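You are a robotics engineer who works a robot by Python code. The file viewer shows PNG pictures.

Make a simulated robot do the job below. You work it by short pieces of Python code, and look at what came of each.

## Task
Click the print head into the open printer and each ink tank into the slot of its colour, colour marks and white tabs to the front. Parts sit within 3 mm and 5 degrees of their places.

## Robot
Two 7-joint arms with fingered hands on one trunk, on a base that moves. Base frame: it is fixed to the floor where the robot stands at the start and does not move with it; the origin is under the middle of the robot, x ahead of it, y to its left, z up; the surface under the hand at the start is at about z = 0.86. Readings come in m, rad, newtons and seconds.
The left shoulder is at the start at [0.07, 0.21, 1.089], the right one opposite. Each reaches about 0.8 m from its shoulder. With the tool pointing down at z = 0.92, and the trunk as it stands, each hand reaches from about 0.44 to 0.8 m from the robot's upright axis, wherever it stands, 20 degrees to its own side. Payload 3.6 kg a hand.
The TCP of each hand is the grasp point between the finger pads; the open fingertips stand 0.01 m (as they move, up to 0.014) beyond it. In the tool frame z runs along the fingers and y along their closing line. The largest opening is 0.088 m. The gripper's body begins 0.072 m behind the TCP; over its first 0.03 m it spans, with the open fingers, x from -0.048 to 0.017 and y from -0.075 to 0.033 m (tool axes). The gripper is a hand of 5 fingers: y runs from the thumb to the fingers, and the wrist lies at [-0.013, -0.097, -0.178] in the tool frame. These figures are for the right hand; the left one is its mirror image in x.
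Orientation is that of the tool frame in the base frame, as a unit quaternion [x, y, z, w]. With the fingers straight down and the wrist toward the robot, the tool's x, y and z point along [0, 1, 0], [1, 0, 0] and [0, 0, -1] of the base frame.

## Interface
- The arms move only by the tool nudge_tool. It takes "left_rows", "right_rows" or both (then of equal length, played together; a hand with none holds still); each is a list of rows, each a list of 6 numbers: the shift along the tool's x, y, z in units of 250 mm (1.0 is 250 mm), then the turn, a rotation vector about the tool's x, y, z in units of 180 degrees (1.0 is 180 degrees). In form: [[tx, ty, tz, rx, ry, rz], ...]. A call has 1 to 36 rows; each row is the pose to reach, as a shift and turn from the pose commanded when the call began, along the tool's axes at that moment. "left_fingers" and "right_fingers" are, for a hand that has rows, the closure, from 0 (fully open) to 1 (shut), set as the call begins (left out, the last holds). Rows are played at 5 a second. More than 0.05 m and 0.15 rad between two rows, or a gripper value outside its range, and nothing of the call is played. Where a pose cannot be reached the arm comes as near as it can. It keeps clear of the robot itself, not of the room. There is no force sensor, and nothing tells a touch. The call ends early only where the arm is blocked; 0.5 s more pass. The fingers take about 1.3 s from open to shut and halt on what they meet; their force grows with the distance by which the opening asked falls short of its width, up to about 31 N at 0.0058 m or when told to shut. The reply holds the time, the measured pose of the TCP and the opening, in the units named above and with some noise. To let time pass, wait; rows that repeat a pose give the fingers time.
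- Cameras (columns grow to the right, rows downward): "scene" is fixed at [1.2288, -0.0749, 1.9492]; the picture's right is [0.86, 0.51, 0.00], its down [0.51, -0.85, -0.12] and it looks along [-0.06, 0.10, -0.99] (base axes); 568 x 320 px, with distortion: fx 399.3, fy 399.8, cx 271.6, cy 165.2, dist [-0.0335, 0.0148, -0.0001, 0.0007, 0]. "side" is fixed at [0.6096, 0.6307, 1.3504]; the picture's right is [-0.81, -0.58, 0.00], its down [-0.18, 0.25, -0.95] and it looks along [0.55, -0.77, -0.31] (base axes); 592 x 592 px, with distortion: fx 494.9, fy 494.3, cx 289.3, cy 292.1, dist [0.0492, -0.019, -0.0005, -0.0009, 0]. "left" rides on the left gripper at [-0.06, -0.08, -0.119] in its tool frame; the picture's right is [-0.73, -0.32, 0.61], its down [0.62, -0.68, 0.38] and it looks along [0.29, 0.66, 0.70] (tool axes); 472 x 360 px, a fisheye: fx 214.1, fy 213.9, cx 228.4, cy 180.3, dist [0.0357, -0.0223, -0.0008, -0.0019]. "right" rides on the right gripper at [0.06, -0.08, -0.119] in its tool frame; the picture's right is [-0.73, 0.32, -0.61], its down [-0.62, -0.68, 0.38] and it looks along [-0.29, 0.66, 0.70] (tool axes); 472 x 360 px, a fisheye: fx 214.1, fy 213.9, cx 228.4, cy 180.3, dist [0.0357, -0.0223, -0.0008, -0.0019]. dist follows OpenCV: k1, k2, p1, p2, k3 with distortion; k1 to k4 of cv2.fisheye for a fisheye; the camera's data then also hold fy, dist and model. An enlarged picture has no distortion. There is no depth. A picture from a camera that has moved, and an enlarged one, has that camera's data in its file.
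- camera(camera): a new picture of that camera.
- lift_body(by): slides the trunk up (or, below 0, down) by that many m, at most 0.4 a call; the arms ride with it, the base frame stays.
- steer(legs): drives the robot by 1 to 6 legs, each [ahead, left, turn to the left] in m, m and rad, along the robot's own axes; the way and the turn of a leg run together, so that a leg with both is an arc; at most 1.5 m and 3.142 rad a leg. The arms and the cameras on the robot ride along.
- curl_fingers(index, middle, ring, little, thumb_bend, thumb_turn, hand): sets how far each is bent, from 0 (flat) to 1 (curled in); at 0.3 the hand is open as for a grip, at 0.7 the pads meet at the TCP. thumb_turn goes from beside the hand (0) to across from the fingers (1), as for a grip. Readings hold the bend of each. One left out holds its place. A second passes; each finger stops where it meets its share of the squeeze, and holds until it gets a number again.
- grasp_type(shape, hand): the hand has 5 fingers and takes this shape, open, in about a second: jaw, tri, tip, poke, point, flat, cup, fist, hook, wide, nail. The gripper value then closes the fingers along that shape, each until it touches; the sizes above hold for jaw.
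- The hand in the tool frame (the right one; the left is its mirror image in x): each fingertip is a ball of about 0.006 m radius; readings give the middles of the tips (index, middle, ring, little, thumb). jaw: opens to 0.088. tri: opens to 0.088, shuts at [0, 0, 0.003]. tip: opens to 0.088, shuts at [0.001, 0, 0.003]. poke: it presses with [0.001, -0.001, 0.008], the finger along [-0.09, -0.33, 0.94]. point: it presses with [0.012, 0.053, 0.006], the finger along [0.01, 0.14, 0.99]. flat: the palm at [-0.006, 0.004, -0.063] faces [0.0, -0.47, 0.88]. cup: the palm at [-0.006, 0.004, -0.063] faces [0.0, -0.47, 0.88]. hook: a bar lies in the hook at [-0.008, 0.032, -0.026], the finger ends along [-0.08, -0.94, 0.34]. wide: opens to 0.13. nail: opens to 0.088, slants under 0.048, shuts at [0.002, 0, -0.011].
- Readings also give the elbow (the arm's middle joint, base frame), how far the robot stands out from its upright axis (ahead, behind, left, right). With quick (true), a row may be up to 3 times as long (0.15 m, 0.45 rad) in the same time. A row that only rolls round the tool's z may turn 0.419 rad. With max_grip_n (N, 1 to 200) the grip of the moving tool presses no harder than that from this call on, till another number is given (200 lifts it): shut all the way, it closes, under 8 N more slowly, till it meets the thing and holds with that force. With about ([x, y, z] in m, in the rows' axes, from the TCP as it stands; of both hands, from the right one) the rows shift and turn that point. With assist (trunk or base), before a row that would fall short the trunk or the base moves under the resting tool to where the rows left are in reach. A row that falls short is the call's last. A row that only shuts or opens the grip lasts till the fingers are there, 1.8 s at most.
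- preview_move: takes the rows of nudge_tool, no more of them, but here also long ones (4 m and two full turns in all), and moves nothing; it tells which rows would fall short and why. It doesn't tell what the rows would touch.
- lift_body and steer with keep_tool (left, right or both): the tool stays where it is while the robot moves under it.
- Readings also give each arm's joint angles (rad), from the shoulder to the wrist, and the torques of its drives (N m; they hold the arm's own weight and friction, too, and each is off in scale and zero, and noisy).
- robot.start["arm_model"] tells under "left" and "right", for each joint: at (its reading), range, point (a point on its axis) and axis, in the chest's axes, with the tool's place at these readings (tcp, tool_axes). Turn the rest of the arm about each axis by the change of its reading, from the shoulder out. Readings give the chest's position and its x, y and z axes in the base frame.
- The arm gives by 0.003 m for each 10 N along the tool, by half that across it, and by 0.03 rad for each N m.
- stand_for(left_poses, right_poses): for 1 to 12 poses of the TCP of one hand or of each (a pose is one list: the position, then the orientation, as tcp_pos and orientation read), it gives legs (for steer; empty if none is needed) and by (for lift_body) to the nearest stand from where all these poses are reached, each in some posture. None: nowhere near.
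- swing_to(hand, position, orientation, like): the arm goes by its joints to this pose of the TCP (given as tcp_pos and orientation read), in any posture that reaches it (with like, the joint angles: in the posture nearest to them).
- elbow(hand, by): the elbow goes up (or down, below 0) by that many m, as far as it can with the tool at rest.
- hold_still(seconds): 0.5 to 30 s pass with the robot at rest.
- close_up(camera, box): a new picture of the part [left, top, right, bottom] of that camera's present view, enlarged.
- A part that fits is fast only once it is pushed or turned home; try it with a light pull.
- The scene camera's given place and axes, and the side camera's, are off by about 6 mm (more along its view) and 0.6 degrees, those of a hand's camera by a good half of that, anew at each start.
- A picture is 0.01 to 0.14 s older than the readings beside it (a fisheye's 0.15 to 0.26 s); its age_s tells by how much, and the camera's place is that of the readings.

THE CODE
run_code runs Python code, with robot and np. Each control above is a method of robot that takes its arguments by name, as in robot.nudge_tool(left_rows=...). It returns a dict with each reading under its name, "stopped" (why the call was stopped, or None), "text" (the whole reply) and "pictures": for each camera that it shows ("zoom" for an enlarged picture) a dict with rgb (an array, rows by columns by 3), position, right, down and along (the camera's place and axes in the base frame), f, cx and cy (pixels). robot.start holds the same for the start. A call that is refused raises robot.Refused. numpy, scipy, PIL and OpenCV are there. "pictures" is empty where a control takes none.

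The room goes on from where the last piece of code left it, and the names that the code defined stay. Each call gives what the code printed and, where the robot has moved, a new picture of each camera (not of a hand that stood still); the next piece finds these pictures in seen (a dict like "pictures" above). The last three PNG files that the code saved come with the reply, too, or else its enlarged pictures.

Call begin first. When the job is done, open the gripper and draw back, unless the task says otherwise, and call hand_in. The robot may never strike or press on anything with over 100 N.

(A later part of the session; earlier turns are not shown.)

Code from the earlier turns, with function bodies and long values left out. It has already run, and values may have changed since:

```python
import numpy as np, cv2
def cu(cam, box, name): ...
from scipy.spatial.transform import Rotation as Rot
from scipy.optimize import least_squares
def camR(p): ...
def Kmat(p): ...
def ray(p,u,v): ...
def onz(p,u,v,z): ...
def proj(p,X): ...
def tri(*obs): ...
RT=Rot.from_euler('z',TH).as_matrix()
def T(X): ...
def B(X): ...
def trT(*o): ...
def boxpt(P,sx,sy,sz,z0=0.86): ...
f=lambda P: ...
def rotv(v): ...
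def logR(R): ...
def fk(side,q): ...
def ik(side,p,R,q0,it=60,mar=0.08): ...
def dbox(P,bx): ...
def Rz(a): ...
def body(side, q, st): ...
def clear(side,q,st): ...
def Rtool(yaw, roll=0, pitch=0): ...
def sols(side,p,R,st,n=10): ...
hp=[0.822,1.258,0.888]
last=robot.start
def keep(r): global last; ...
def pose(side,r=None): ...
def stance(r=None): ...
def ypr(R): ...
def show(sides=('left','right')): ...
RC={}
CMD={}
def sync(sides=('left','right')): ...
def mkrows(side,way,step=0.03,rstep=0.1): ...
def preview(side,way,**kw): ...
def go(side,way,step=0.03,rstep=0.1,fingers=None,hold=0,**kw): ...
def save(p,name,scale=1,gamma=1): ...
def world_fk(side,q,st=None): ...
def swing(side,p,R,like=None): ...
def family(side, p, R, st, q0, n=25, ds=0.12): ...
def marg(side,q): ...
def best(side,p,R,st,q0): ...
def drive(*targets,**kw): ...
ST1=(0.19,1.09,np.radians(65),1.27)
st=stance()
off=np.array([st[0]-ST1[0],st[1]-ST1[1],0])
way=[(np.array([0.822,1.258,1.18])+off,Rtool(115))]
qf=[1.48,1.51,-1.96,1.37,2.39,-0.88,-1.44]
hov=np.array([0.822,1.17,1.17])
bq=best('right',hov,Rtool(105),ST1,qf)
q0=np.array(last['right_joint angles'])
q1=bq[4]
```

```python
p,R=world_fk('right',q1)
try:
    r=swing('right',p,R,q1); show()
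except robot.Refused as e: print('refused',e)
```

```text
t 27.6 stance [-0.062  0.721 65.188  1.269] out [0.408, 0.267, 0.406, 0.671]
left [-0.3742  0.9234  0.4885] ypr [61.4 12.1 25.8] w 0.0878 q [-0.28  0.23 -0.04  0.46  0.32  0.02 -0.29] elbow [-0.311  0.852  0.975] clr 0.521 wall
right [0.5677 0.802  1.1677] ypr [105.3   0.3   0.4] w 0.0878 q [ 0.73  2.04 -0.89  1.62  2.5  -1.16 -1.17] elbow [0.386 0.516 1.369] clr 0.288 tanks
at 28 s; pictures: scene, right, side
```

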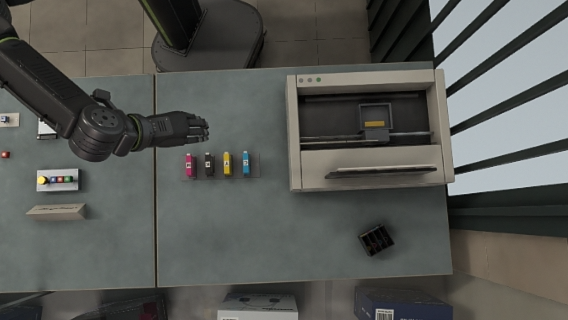

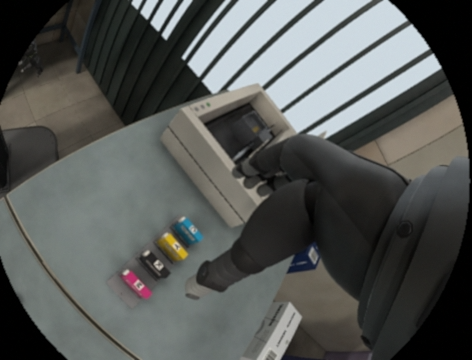

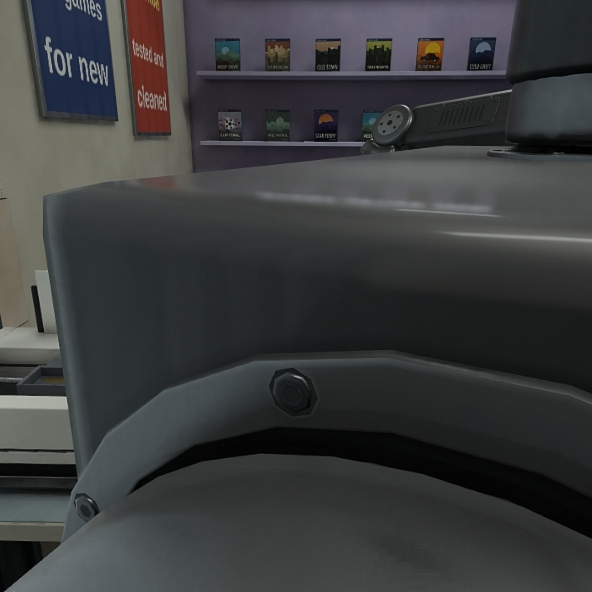

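```python
drive((0.05,0.98,65),(0.12,1.09,65)); show()
save(cu('scene',[150,0,400,140],'tmp'),'a',1.5,0.7)
```

```text
t 31.2 stance [ 0.117  1.087 65.234  1.27 ] out [0.409, 0.267, 0.406, 0.671]
left [-0.1942  1.2886  0.4882] ypr [61.4 12.1 25.8] w 0.0878 q [-0.28  0.23 -0.04  0.47  0.32  0.02 -0.29] elbow [-0.13   1.216  0.971] clr 0.155 wall
right [0.7462 1.1685 1.1662] ypr [105.3   0.4   0.5] w 0.0878 q [ 0.73  2.04 -0.89  1.62  2.5  -1.16 -1.17] elbow [0.566 0.883 1.368] clr 0.122 paper
tmp (319, 568, 3) {'position': array([ 1.2288, -0.0749,  1.9492]), 'right': array([0.8595, 0.5112, 0.    ]), 'down': array([ 0.5076, -0.8535, -0.1179]), 'along': array([-0.0603,  0.1013, -0.993 ]), 'f': 899.7, 'cx': 276.5, 'cy': 375.2, 'age_s': 0.031}
at 31 s; pictures: scene, right, left, side, tmp.png, a.png
```

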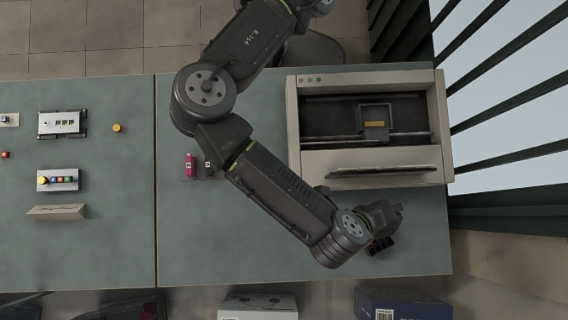

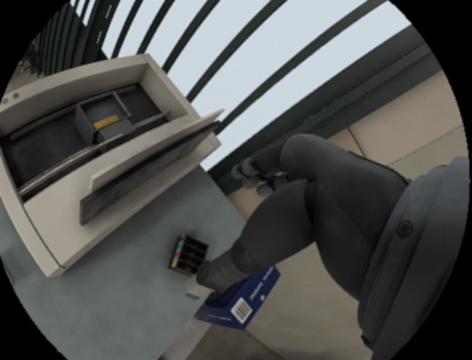

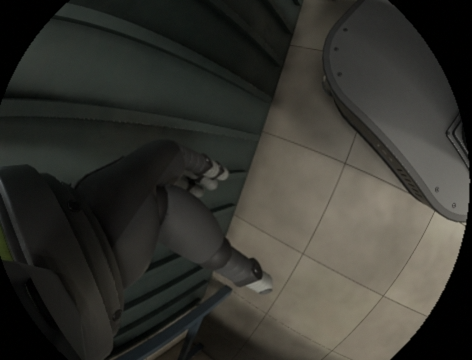

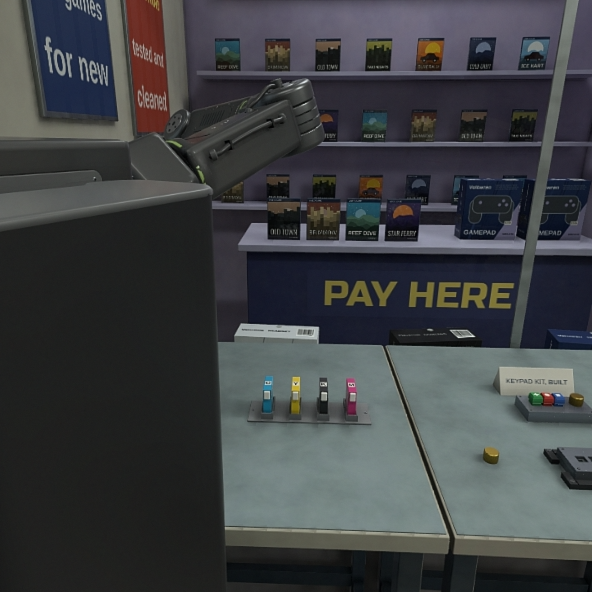

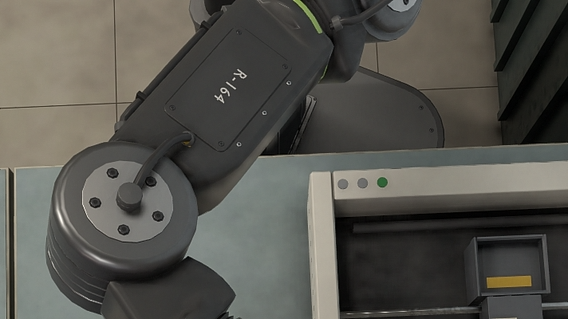

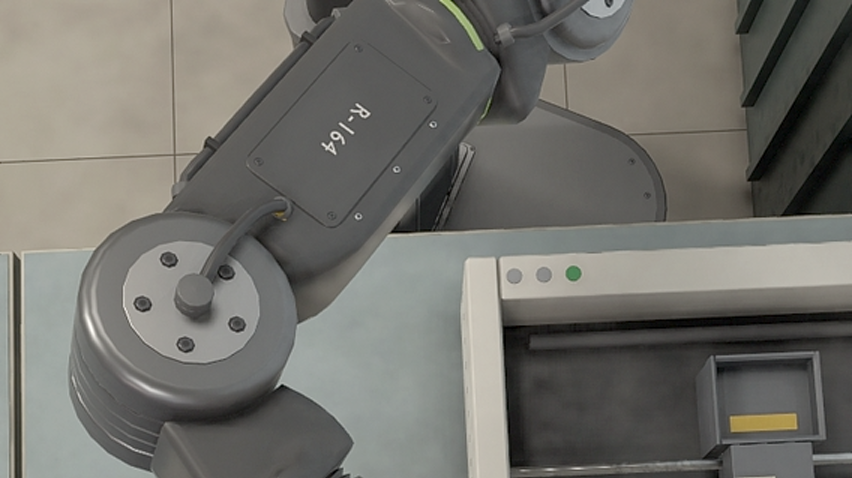

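```python
drive((0.19,1.09,65.2)); show(['right'])
way=[([0.83,1.25,1.15],Rtool(115)),([0.83,1.25,1.03],Rtool(115))]
r=preview('right',way)
```

```text
t 33.2 stance [ 0.189  1.089 65.345  1.27 ] out [0.407, 0.267, 0.406, 0.67]
right [0.8177 1.1714 1.1677] ypr [105.6   0.2   0.4] w 0.0878 q [ 0.73  2.04 -0.89  1.62  2.5  -1.16 -1.17] elbow [0.641 0.887 1.368] clr 0.169 paper
every row is in reach
right fingertips at the last pose, as now bent (base frame): [[1.523, 0.037, 1.028], [1.536, 0.03, 1.027], [1.547, 0.023, 1.03], [1.557, 0.014, 1.046], [1.475, -0.05, 1.029]]
at 33 s; pictures: scene, right, left, side
```

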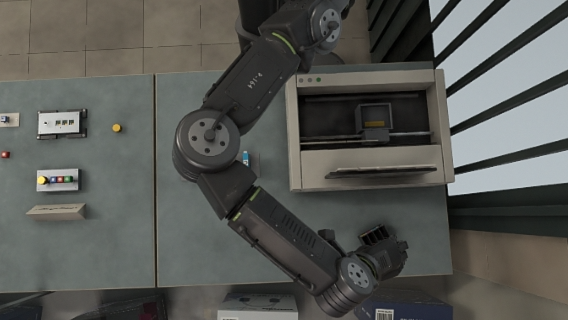

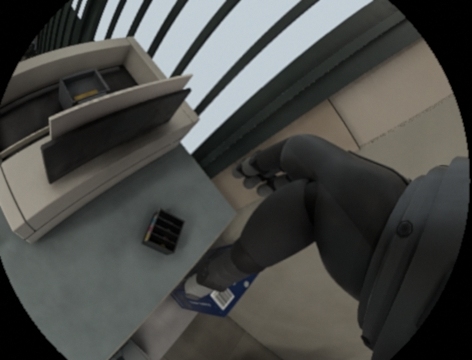

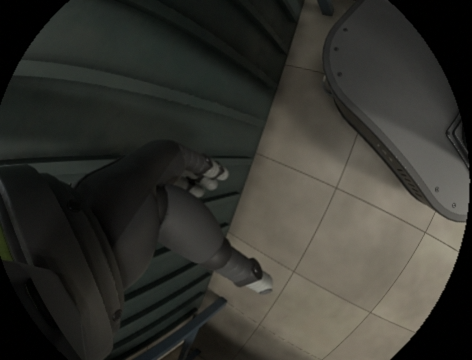

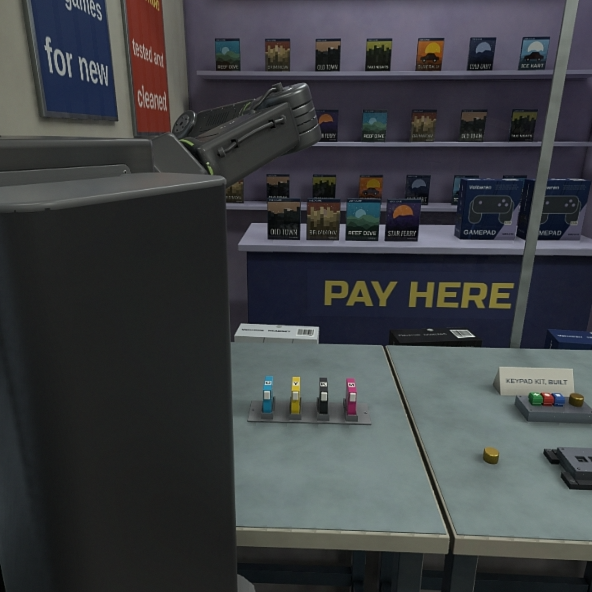

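```python
def look(cam,X,half=0.06,name=None,gamma=0.7,scale=2):
    full=robot.camera(camera=cam)['pictures'][cam]
    Xb=B(X); d=Xb-full['position']; d/=np.linalg.norm(d)
    e1=np.cross(d,full['down']); e1/=np.linalg.norm(e1); e2=np.cross(d,e1)
    P=np.array([Xb+half*(np.cos(t)*e1+np.sin(t)*e2) for t in np.linspace(0,2*np.pi,16)])
    uv=proj(full,P); H,W=full['rgb'].shape[:2]
    box=[int(max(0,uv[:,0].min())),int(max(0,uv[:,1].min())),int(min(W,uv[:,0].max()+1)),int(min(H,uv[:,1].max()+1))]
    p=robot.close_up(camera=cam,box=box)['pictures']['zoom']
    p=dict(p); p['cam']=cam; p['read']=last
    if name: save(p,name,scale,gamma)
    return p
def px(u,v,s=2): return ((u+0.5)/s-0.5,(v+0.5)/s-0.5)
HC=np.array([0.822,1.258,0.885])
h1=look('right',HC,0.06,'h1')
go('right',[([0.83,1.25,1.15],Rtool(115)),([0.83,1.25,1.06],Rtool(115))]); show(['right']); keep(robot.hold_still(seconds=0.5))
h2=look('right',HC,0.06,'h2')
go('right',[([0.83,1.25,0.98],Rtool(115))]); show(['right']); keep(robot.hold_still(seconds=0.5))
h3=look('right',HC,0.06,'h3')
```

```text
t 34.9 stance [ 0.189  1.09  65.35   1.27 ] out [0.484, 0.267, 0.406, 0.658]
right [0.8306 1.2522 1.0587] ypr [114.7  -0.1  -0.1] w 0.0878 q [ 0.52  1.66 -0.71  1.46  2.29 -1.11 -1.24] elbow [0.696 0.953 1.288] clr 0.118 paper
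t 36.6 stance [ 0.189  1.09  65.345  1.27 ] out [0.485, 0.267, 0.406, 0.659]
right [0.8299 1.2532 0.9806] ypr [114.5   0.   -0.1] w 0.0878 q [ 0.45  1.56 -0.8   1.39  2.31 -0.98 -1.37] elbow [0.699 0.961 1.258] clr 0.099 paper
at 37 s; pictures: scene, right, side, h1.png, h2.png, h3.png
```

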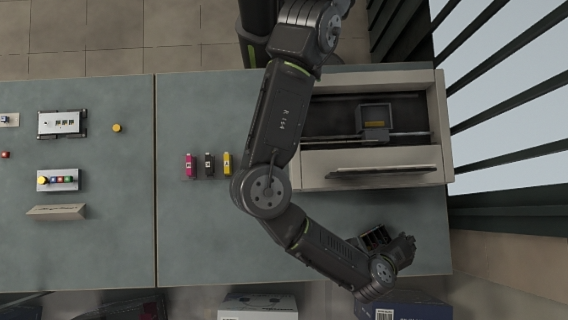

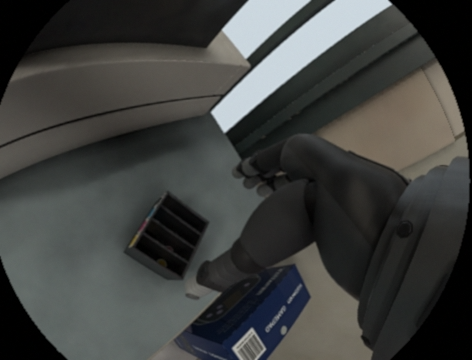

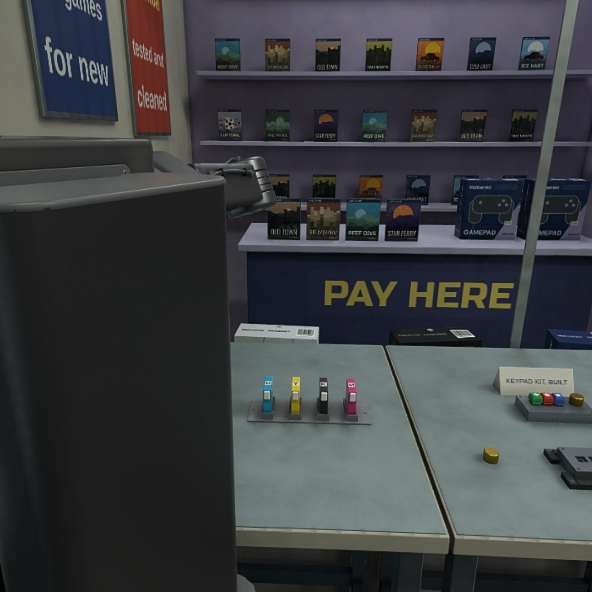

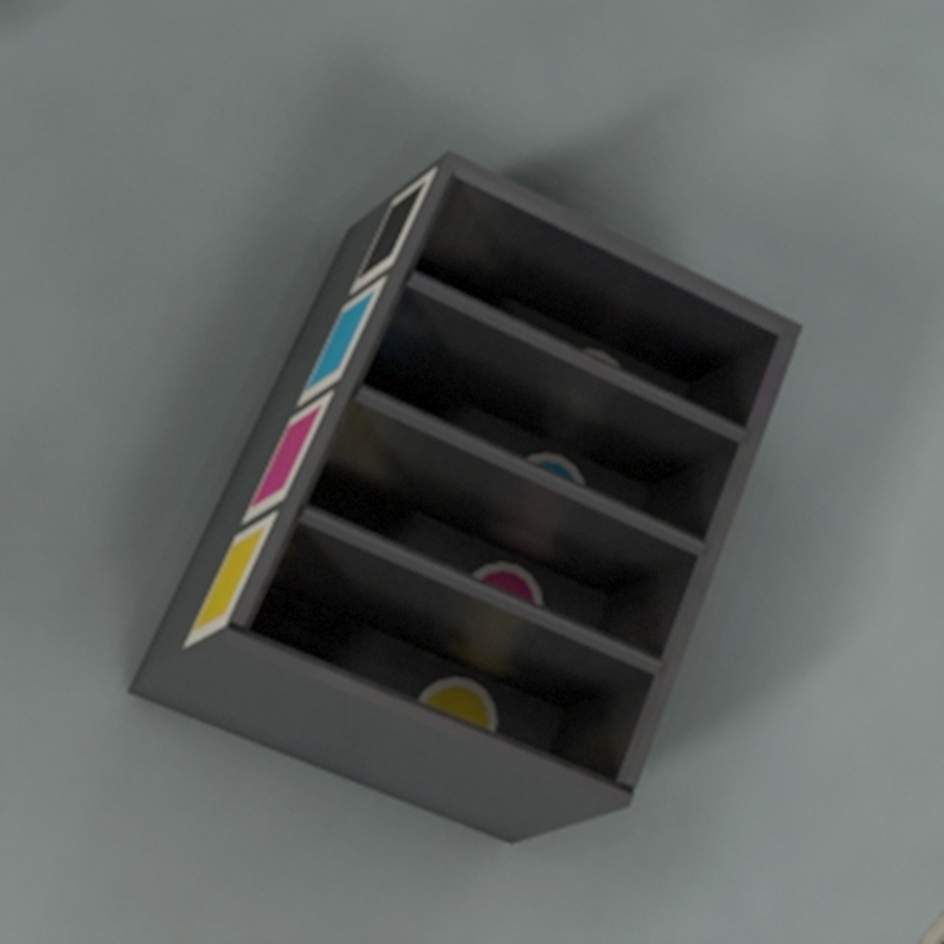

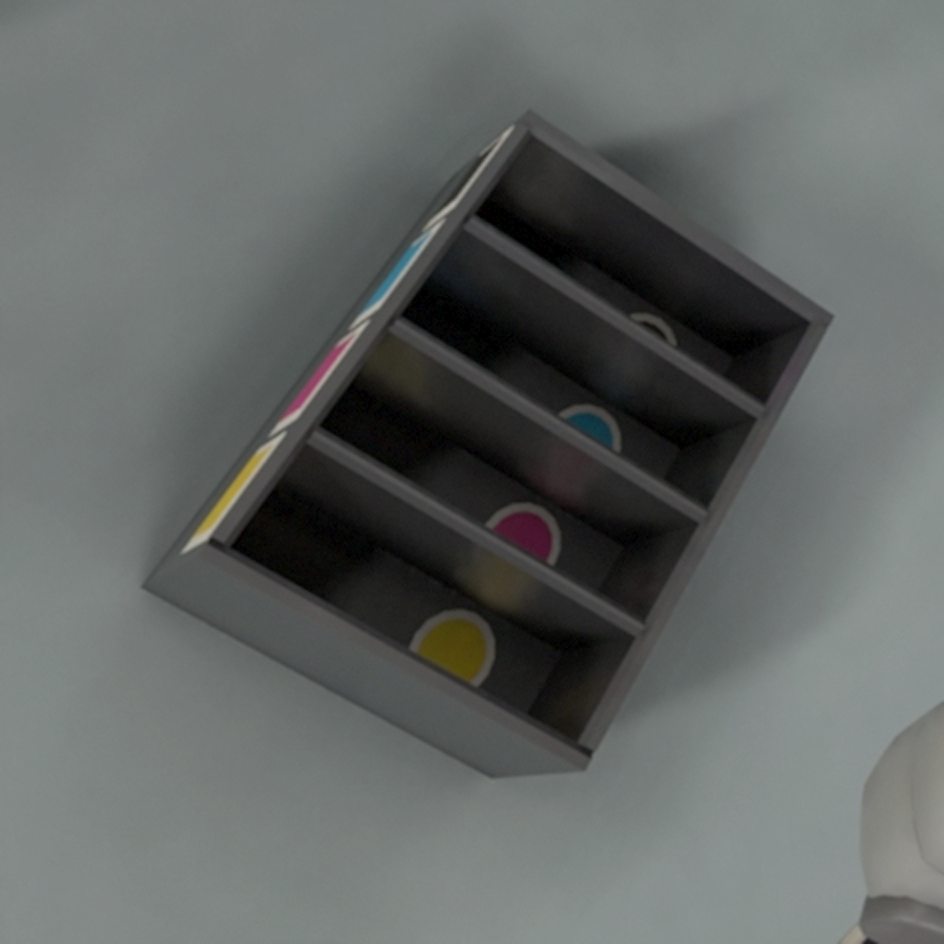

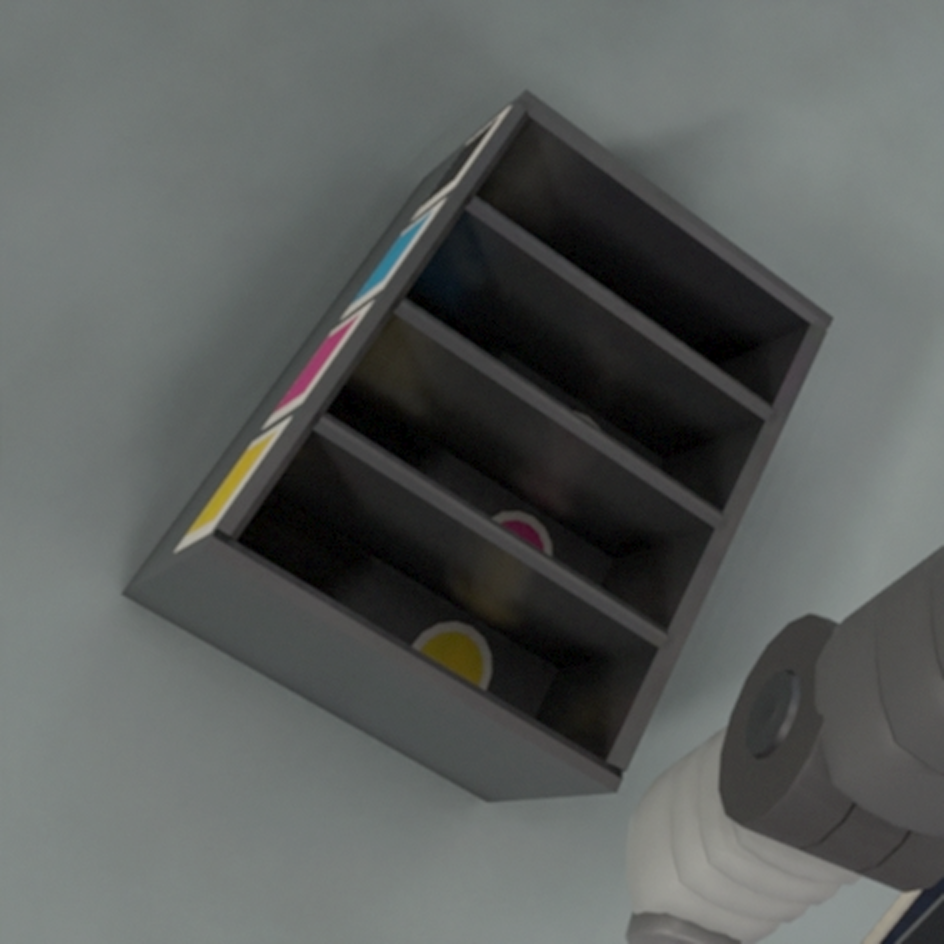

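```python
def corr(p,m):
    # apply a mount correction m (3 shift, 3 turn, camera axes)
    q=dict(p); R=camR(p); q['position']=p['position']+R@m[:3]; R2=R@rotv(m[3:6])
    q['right'],q['down'],q['along']=R2.T; return q
hobs=[(h1,[((-1,1,1),(447,151)),((1,1,1),(802,327)),((1,-1,1),(631,805)),((-1,-1,1),(226,633)),((-1,-1,0),(129,690)),((1,-1,0),(512,842)),((-1,1,0),(348,231))]),
(h2,[((-1,1,1),(528,110)),((1,1,1),(833,318)),((1,-1,1),(586,769)),((-1,-1,1),(209,545)),((-1,-1,0),(142,586)),((1,-1,0),(493,777))]),
(h3,[((-1,1,1),(526,90)),((1,1,1),(832,321)),((1,-1,1),(619,792)),((-1,-1,1),(213,538)),((-1,-1,0),(123,593)),((1,-1,0),(487,801))])]
def res(x):
    P=x[:6]; z0=x[6]; m=x[7:13]; out=[]
    for i,(p,ob) in enumerate(hobs):
        e=x[13+6*i:19+6*i]; q=corr(corr(p,m),e)
        for s,uv in ob: out+=list((proj(q,boxpt(P,*s,z0=z0))[0]-px(*uv))/0.8)
        out+=list(e[:3]/0.0005)+list(e[3:]/0.002)
    out+=list(m[:3]/0.002)+list(m[3:]/0.004)+[(z0-0.86)/0.002]
    return np.array(out)
r=least_squares(res,np.r_[0.822,1.258,0.436,0.057,0.0705,0.041,0.86,np.zeros(24)],x_scale=0.001)
print(r.x[:7],np.degrees(r.x[2]),r.x[7:13],r.x[13:].reshape(3,6),np.round(r.fun,1),sep='\n')
HP=r.x[:7].copy(); MR=r.x[7:13].copy()
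q=corr(corr(h3,MR),r.x[25:31]); Rh=Rz(HP[2])
for nm,uv in [('div3 front',(472,201)),('div3 back',(770,413)),('div2 f',(402,305)),('div2 b',(720,521)),('div1 f',(321,421)),('div1 b',(664,639)),('in FL',(530,114)),('in BL',(811,324)),('in BR',(607,762)),('in FR',(240,538))]:
    X=T(onz(q,*px(*uv),HP[6]+HP[5]+0.001)); print(nm,Rh.T@(X-[HP[0],HP[1],HP[6]]))
```

```text
[0.8221 1.2539 0.4345 0.0579 0.0708 0.0407 0.8622]
24.894701212683074
[-0.0019  0.0009  0.0009  0.0094  0.0053  0.0029]
[[-0.0001 -0.0003  0.0001  0.001  -0.001   0.0017]
 [ 0.0002  0.0001 -0.0006 -0.0003  0.0011  0.0001]
 [-0.0002  0.0002  0.0006  0.0016  0.0013 -0.0011]]
[ 1.5 -0.   0.5  0.4  0.2 -1.8 -0.5  0.7 -0.7 -0.6 -0.4  0.4 -0.6  0.7 -0.2 -0.6  0.1  0.5 -0.5  0.9  1.9  0.3  1.1  0.2  1.5 -1.6 -3.7  2.4  0.4
 -1.3 -0.6 -0.1  0.3  0.3 -1.2 -0.1  0.5  0.1  0.9  1.6  0.3  0.1  0.2 -2.9 -2.2  2.5  0.7 -1.3  0.5 -0.1 -0.3  0.4  1.2  0.8  0.6 -0.6 -1.   0.4
  0.5  2.4  1.3  0.7  1.1]
div3 front [-0.0268  0.0163  0.0417]
div3 back [0.0256 0.0164 0.0417]
div2 f [-0.0266 -0.001   0.0417]
div2 b [ 0.0257 -0.001   0.0417]
div1 f [-0.0266 -0.0182  0.0417]
div1 b [ 0.0256 -0.018   0.0417]
in FL [-0.0271  0.0322  0.0417]
in BL [0.0255 0.0321 0.0417]
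in BR [ 0.0256 -0.0339  0.0417]
in FR [-0.0266 -0.0337  0.0417]
at 37 s; pictures: none, as the robot has not moved
```

```python
r=keep(robot.grasp_type(shape='tri',hand='right')); print(r['right_fingertips'],r['right_bend'],r['right_gripper_width'])
r=go('right',[CMD['right']],fingers=0.2,hold=3); print(r['right_fingertips'],r['right_bend'],r['right_gripper_width'])
def toolcam(p,side='right',m=None):
    # the picture's camera put in the tool frame (nominal mount + correction)
    q=dict(p); sg=1 if side=='right' else -1
    q['position']=np.array([0.06*sg,-0.08,-0.119]); R=RCn[side]
    q['right'],q['down'],q['along']=R.T
    return corr(q,m) if m is not None else q
Rs=[]
for p in (h1,h2,h3):
    P,R=pose('right',p['read']); Rs.append(R.T@RT.T@camR(p)); print(R.T@(T(p['position'])-P), Rs[-1].ravel())
RCn={'right':Rot.from_matrix(np.array(Rs+[RC['right']])).mean().as_matrix()}
RCn['left']=np.diag([-1,1,1.])@RCn['right']@np.diag([-1,1,1.]); print(RCn)
P,R=pose('right')
f1=look('right',P+R@[0,0,-0.01],0.075)
im=cv2.resize((255*(f1['rgb']/255.)**0.6).astype(np.uint8),None,fx=2,fy=2,interpolation=cv2.INTER_CUBIC)
q=toolcam(f1,'right',MR)
for t in last['right_fingertips']:
    u=proj(q,t)[0]*2+0.5; cv2.circle(im,(int(u[0]),int(u[1])),4,(255,0,0),-1)
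    u=proj(q,np.array(t)+[0,0,-0.02])[0]*2+0.5; cv2.circle(im,(int(u[0]),int(u[1])),4,(0,255,0),-1)
save(im,'a')
```

```text
[[0.0074, 0.049, 0.0011], [-0.0073, 0.0508, 0.0037], [-0.0214, -0.0064, -0.0423], [-0.0311, -0.0077, -0.0471], [-0.0008, -0.05, 0.0014]] [0.31, 0.3, 0.92, 0.92, 0.3, 0.97] 0.0864
[[0.0071, 0.0412, 0.0029], [-0.0065, 0.0405, 0.0026], [-0.0206, -0.006, -0.0459], [-0.0308, -0.0069, -0.0501], [-0.0001, -0.0412, 0.0034]] [0.39, 0.38, 0.95, 0.96, 0.38, 0.98] 0.0701
[ 0.0595 -0.0795 -0.1177] [-0.7266 -0.6222 -0.2915  0.3198 -0.6818  0.6579 -0.608   0.3848  0.6944]
[ 0.0601 -0.0782 -0.1183] [-0.7252 -0.6253 -0.2885  0.3246 -0.6798  0.6577 -0.6073  0.3832  0.6959]
[ 0.0599 -0.0791 -0.1186] [-0.7261 -0.6239 -0.2891  0.3235 -0.6809  0.6571 -0.6068  0.3836  0.6962]
{'right': array([[-0.7259, -0.6241, -0.2892],
       [ 0.3229, -0.6804,  0.6579],
       [-0.6073,  0.3841,  0.6954]]), 'left': array([[-0.7259,  0.6241,  0.2892],
       [-0.3229, -0.6804,  0.6579],
       [ 0.6073,  0.3841,  0.6954]])}
at 39 s; pictures: scene, right, side, a.png
```

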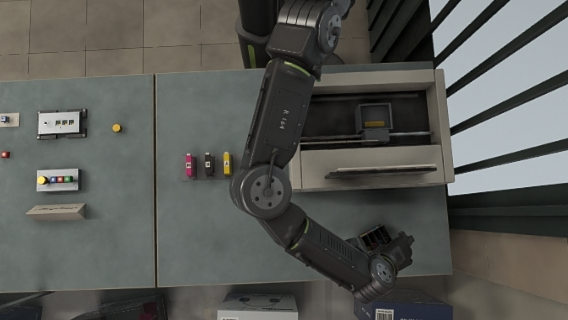

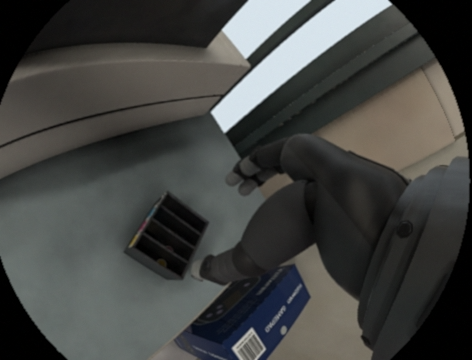

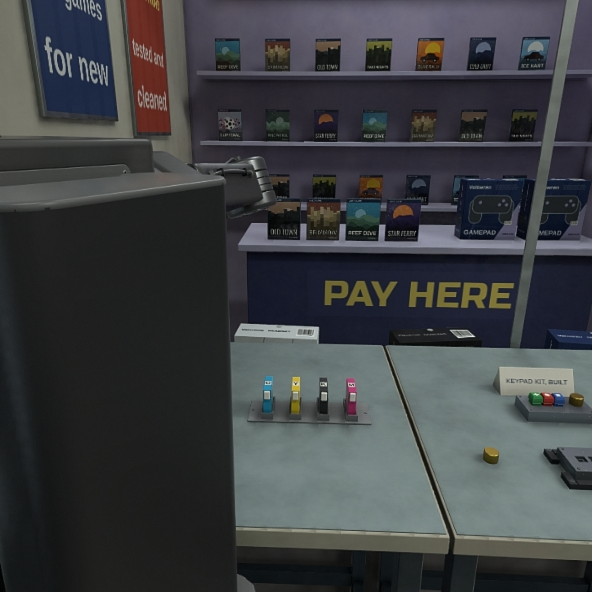

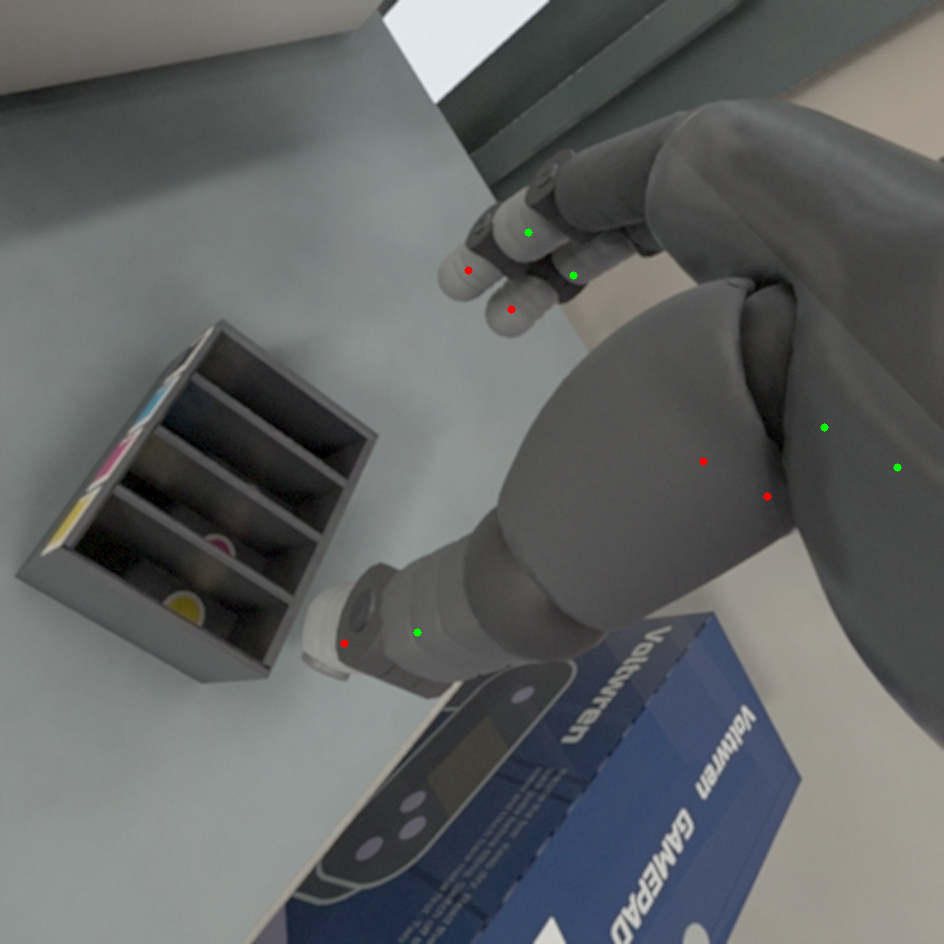

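```python
def settle(side,p,R,n=2,tol=0.0006,rtol=0.004):
    # correct the small gap between commanded and measured pose (free air only)
    for i in range(n):
        P,Rm=pose(side); e=np.array(p)-P; er=logR(R@Rm.T)
        if np.linalg.norm(e)<tol and np.linalg.norm(er)<rtol: break
        c,Rc=CMD[side]; go(side,[(c+e,rotv(er)@Rc)],hold=1)
    CMD[side]=(np.array(p,float),R)
Rg=Rtool(115)
go('right',[([0.822,1.254,0.97],Rg)],fingers=0.0,hold=2)
go('right',[([0.822,1.254,0.922],Rg)],step=0.015); settle('right',[0.822,1.254,0.922],Rg); show(['right'])
h4=look('right',HC+[0,0,0.015],0.07,'a')
s1=look('scene',HC,0.07,'b')
```

```text
t 42.7 stance [ 0.189  1.09  65.345  1.27 ] out [0.466, 0.267, 0.406, 0.651]
right [0.8206 1.254  0.9213] ypr [115.1   0.    0. ] w 0.0856 q [ 0.39  1.47 -0.84  1.34  2.31 -0.9  -1.46] elbow [0.699 0.975 1.232] clr 0.075 paper
at 43 s; pictures: scene, right, side, a.png, b.png
```

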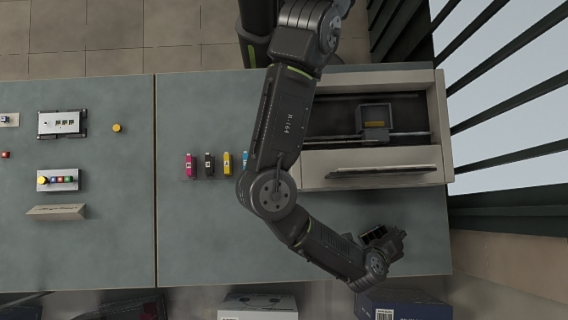

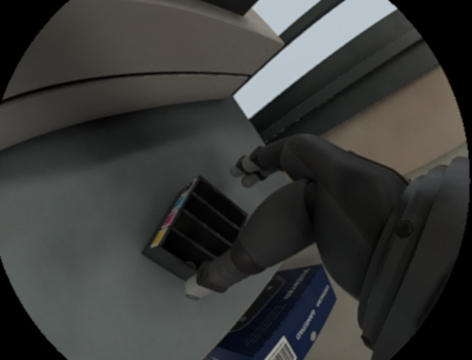

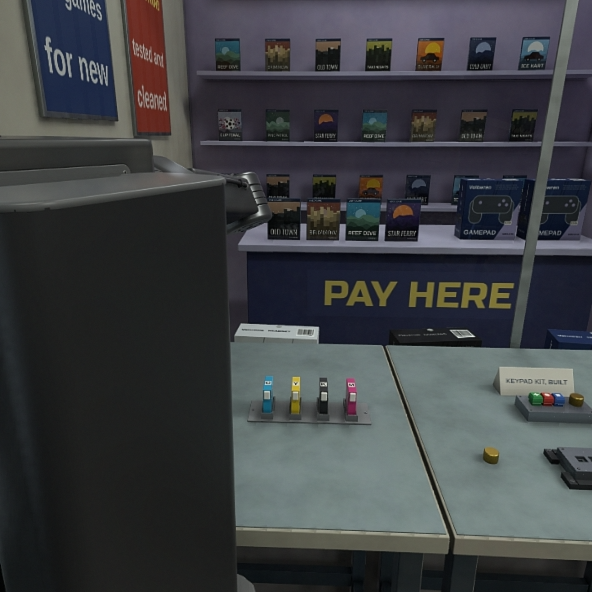

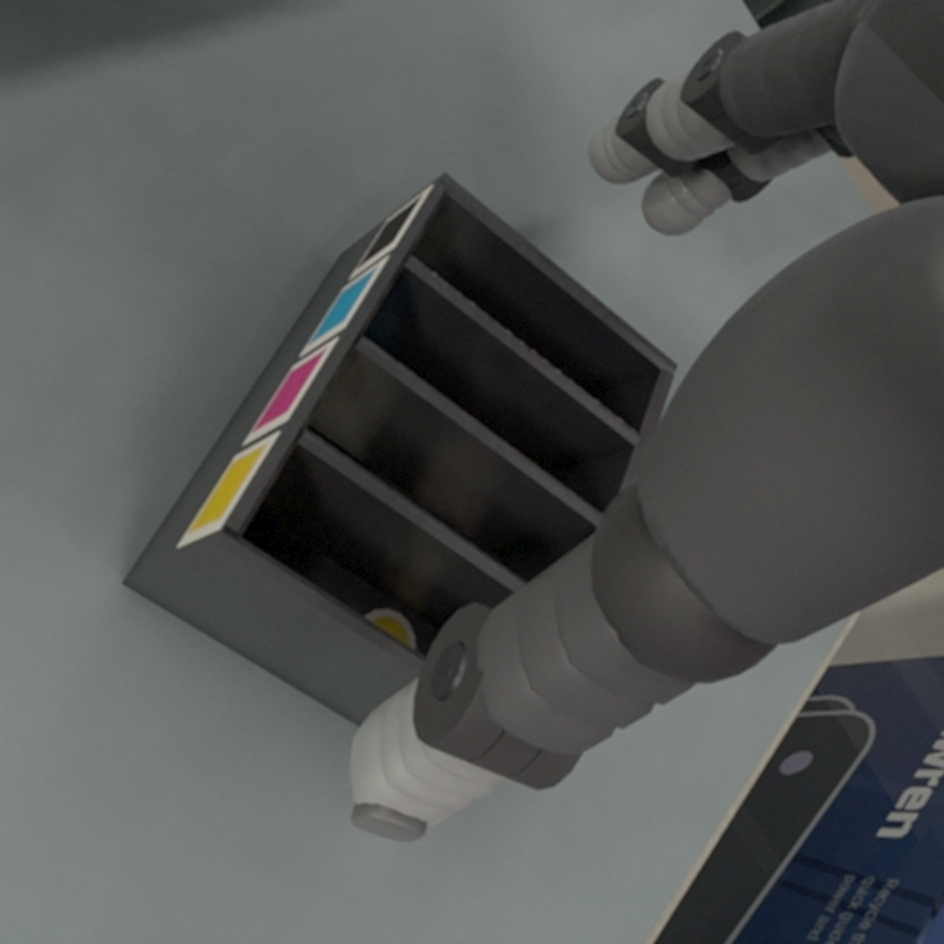

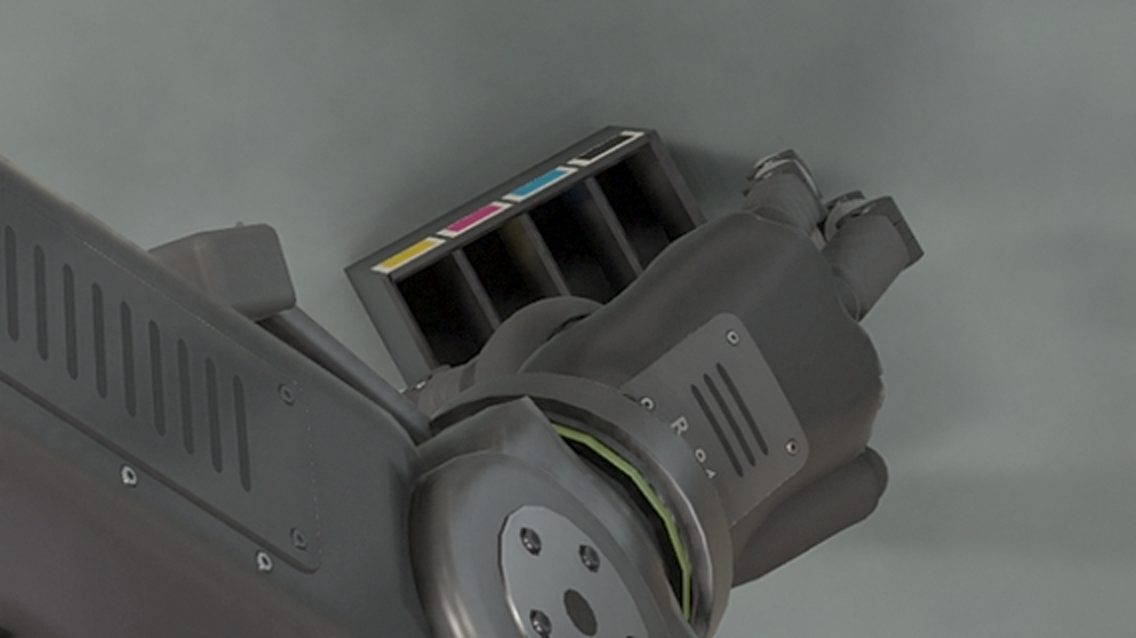

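```python
HD=np.array([0.0579,0.0708,0.0407])
def fitbox(cams_obs,dims,p0,R0_,free_rot=True):
    # box origin: middle of its bottom; returns pose in the frame of the cameras given
    def f(x):
        R=rotv(x[3:]*[1,1,1] if free_rot else x[3:]*[0,0,1])@R0_; out=[]
        for q,ob in cams_obs:
            for s,uv in ob: out+=list(proj(q,x[:3]+R@(np.array(s)*dims*[.5,.5,1]))[0]-px(*uv))
        return np.r_[out,x[3:]*1e-2]
    r=least_squares(f,np.r_[p0,0,0,0],x_scale=0.001); x=r.x
    return x[:3],np.degrees(x[3:]),np.round(r.fun[:-3],1)
RHT=Rtool(90).T   # head axes in the tool frame for this grip
ob=[((-1,1,1),(444,173)),((1,1,1),(677,369)),((-1,-1,1),(222,533)),((-1,-1,0),(123,582)),((-1,1,0),(340,257))]
print(fitbox([(toolcam(h4,'right',MR),ob)],HD,[0,0,0.06],RHT))
print(fitbox([(toolcam(h4,'right',MR),ob)],HD,[0,0,0.06],RHT,False))
go('right',[([0.822,1.254,0.897],Rg)],step=0.008,hold=1); show(['right'])
r=go('right',[CMD['right']],fingers=1.0,hold=8,max_grip_n=18); show(['right']); print(r['right_fingertips'],r['right_bend'])
h5=look('right',HC+[0,0,0.005],0.07,'a')
```

```text
(array([ 0.0004, -0.0025,  0.0587]), array([ 0.8627, -0.0326,  0.4321]), array([ 0.8,  0.3,  0. , -0.9, -0.2,  0.3, -0.3, -0.4, -0.3,  0.7]))
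(array([ 0.0002, -0.0018,  0.0595]), array([0.    , 0.    , 0.2946]), array([ 0.7,  0.6, -0.1, -0.9, -1.1,  1.5,  0.4, -1.4,  0.4, -0.2]))
t 44.3 stance [ 0.189  1.09  65.345  1.27 ] out [0.466, 0.267, 0.406, 0.652]
right [0.8202 1.2529 0.8962] ypr [115.   0.   0.] w 0.0856 q [ 0.37  1.42 -0.84  1.28  2.31 -0.89 -1.5 ] elbow [0.698 0.979 1.213] clr 0.067 paper
t 46.6 stance [ 0.189  1.09  65.345  1.27 ] out [0.465, 0.267, 0.406, 0.652]
right [0.8204 1.2529 0.8963] ypr [115.1  -0.1  -0.1] w 0.0663 q [ 0.37  1.42 -0.84  1.28  2.31 -0.89 -1.5 ] elbow [0.698 0.979 1.213] clr 0.067 paper
[[0.0073, 0.0389, 0.0036], [-0.0065, 0.0392, 0.0031], [-0.0203, -0.0045, -0.0538], [-0.0306, -0.0044, -0.0573], [0.0002, -0.0403, 0.0024]] [0.4, 0.4, 1.0, 1.0, 0.41, 0.99]
at 47 s; pictures: scene, right, side, a.png
```

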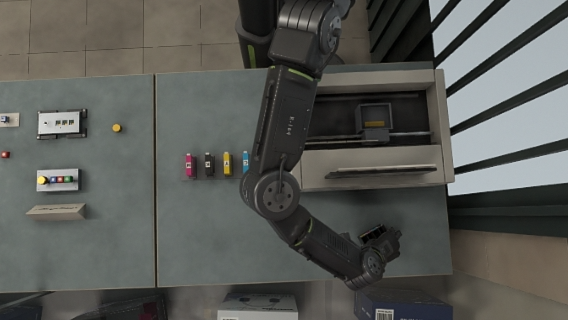

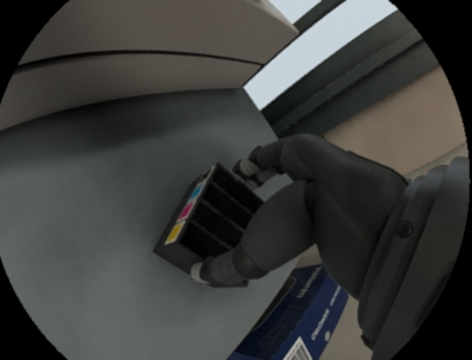

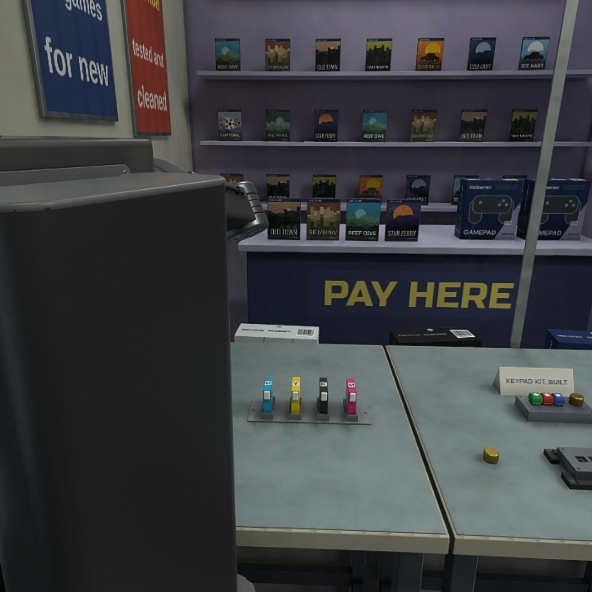

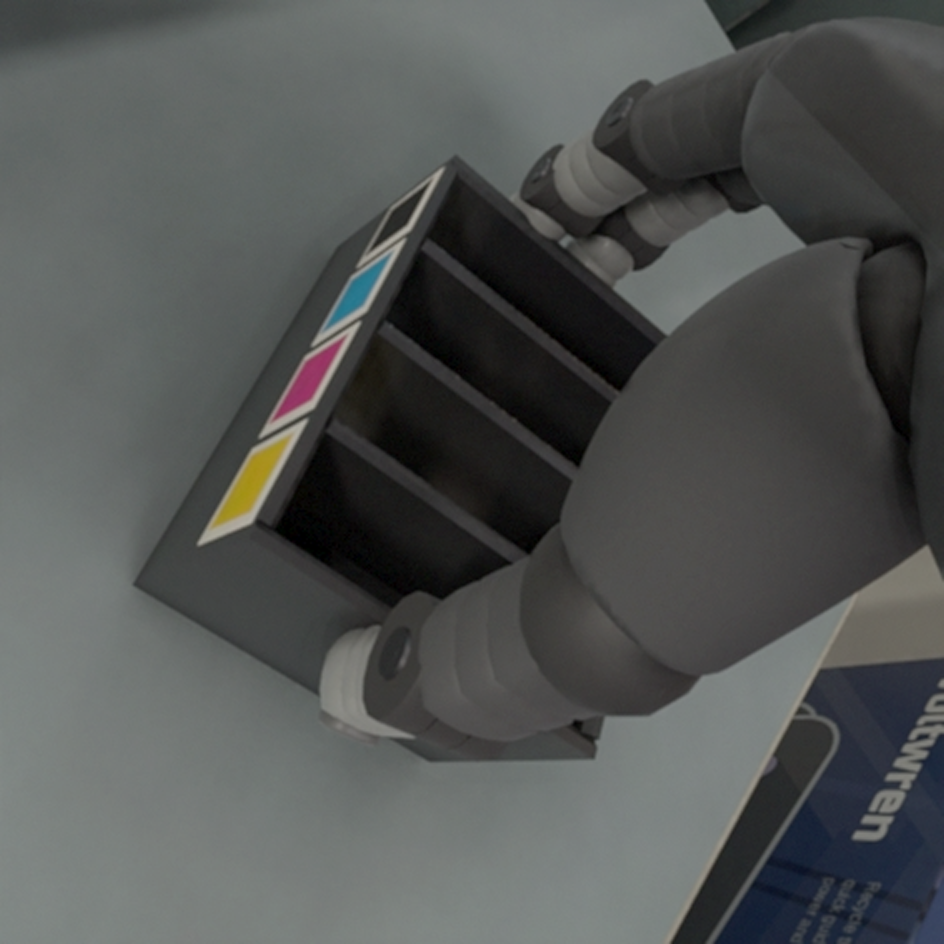

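```python
ob=[((-1,1,1),(456,155)),((1,-1,1),(594,758)),((-1,-1,1),(253,526)),((-1,-1,0),(134,583)),((-1,1,0),(338,248)),((1,-1,0),(431,761))]
print(fitbox([(toolcam(h5,'right',MR),ob)],HD,[0,0,0.035],RHT))
go('right',[([0.822,1.254,0.927],Rg)],step=0.008,hold=1); show(['right']); print(last['right_fingertips'])
P,R=pose('right')
h6=look('right',P+[0,0,-0.006],0.07,'a')
```

```text
(array([-0.001 , -0.002 ,  0.0334]), array([ 0.0683, -0.301 , -0.375 ]), array([ 0.6,  0.1,  1.2, -1.2, -0.8,  1.2, -0.3, -1.3, -0. ,  0.9, -0.7,  0.4]))
t 47.9 stance [ 0.189  1.09  65.345  1.27 ] out [0.465, 0.267, 0.406, 0.652]
right [0.8216 1.2514 0.9267] ypr [115.1  -0.1  -0.1] w 0.0663 q [ 0.38  1.48 -0.82  1.34  2.32 -0.9  -1.45] elbow [0.699 0.971 1.231] clr 0.078 paper
[[0.0073, 0.0389, 0.0036], [-0.0065, 0.0392, 0.0031], [-0.0205, -0.0045, -0.055], [-0.031, -0.0039, -0.06], [0.0002, -0.0403, 0.0024]]
at 48 s; pictures: scene, right, side, a.png
```

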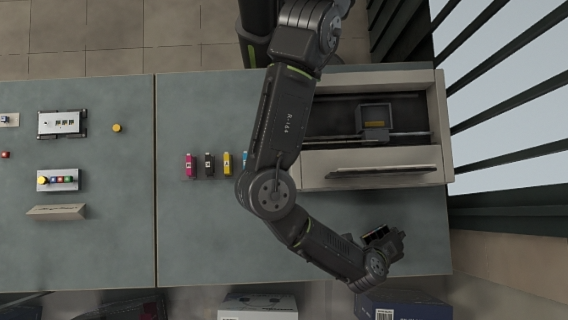

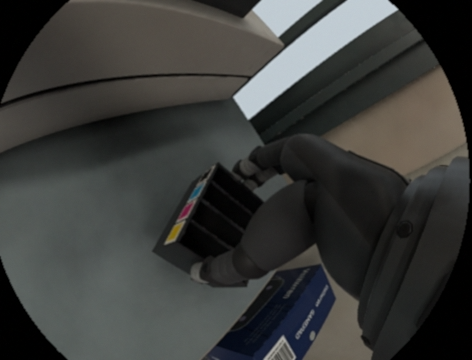

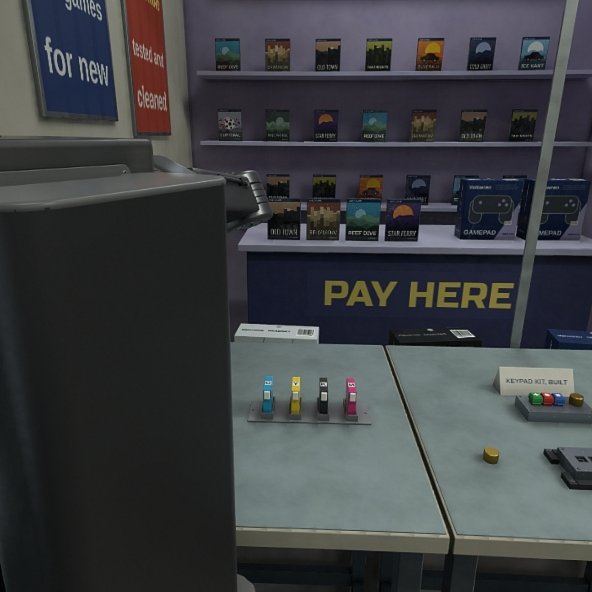

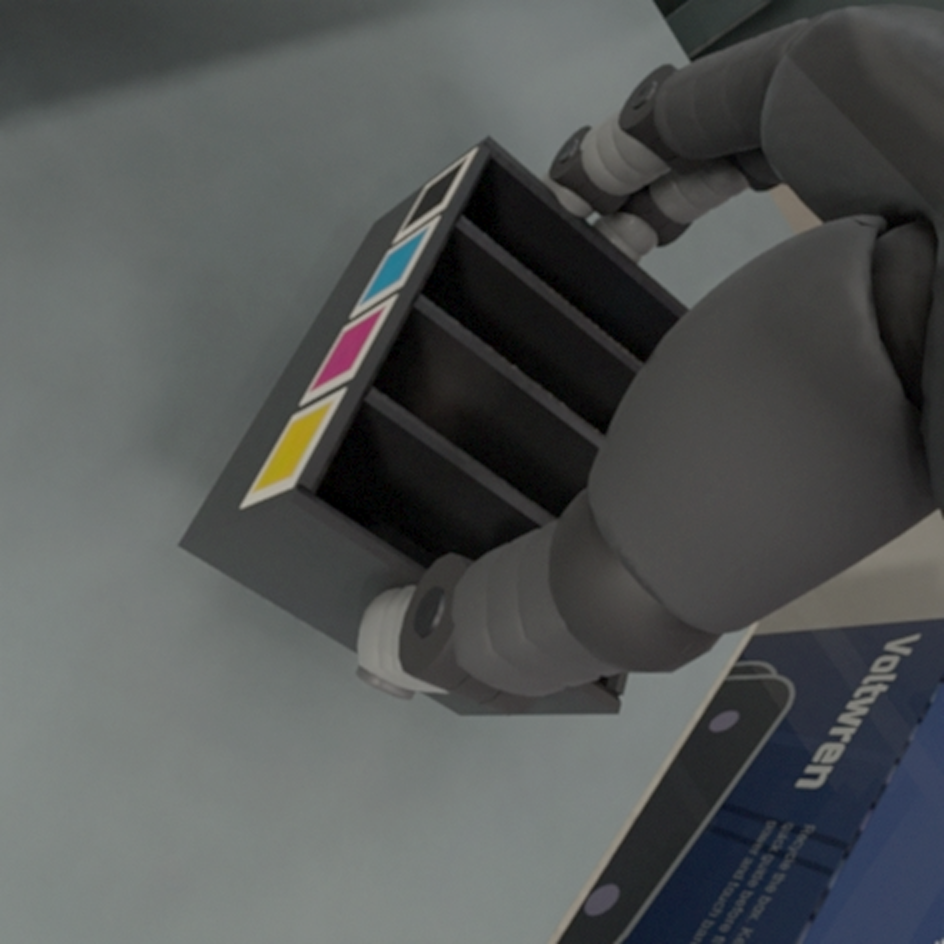

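```python
way=[([0.83,1.254,1.04],Rg),([0.84,1.08,1.06],Rtool(100))]
r=preview('right',way,step=0.02)
if 'short' not in r['text'].split('\n')[0]:
    go('right',way,step=0.02); show(['right'])
```

```text
every row is in reach
right fingertips at the last pose, as now bent (base frame): [[1.386, -0.078, 1.057], [1.396, -0.088, 1.057], [1.374, -0.128, 1.115], [1.381, -0.136, 1.12], [1.334, -0.138, 1.057]]
t 51.5 stance [ 0.188  1.089 65.35   1.269] out [0.309, 0.267, 0.406, 0.723]
right [0.8415 1.0804 1.0602] ypr [100.3  -0.2  -0.3] w 0.0 q [ 1.    2.06 -1.45  1.55  2.56 -1.03 -1.49] elbow [0.626 0.859 1.336] clr 0.144 paper
at 52 s; pictures: scene, right, side
```

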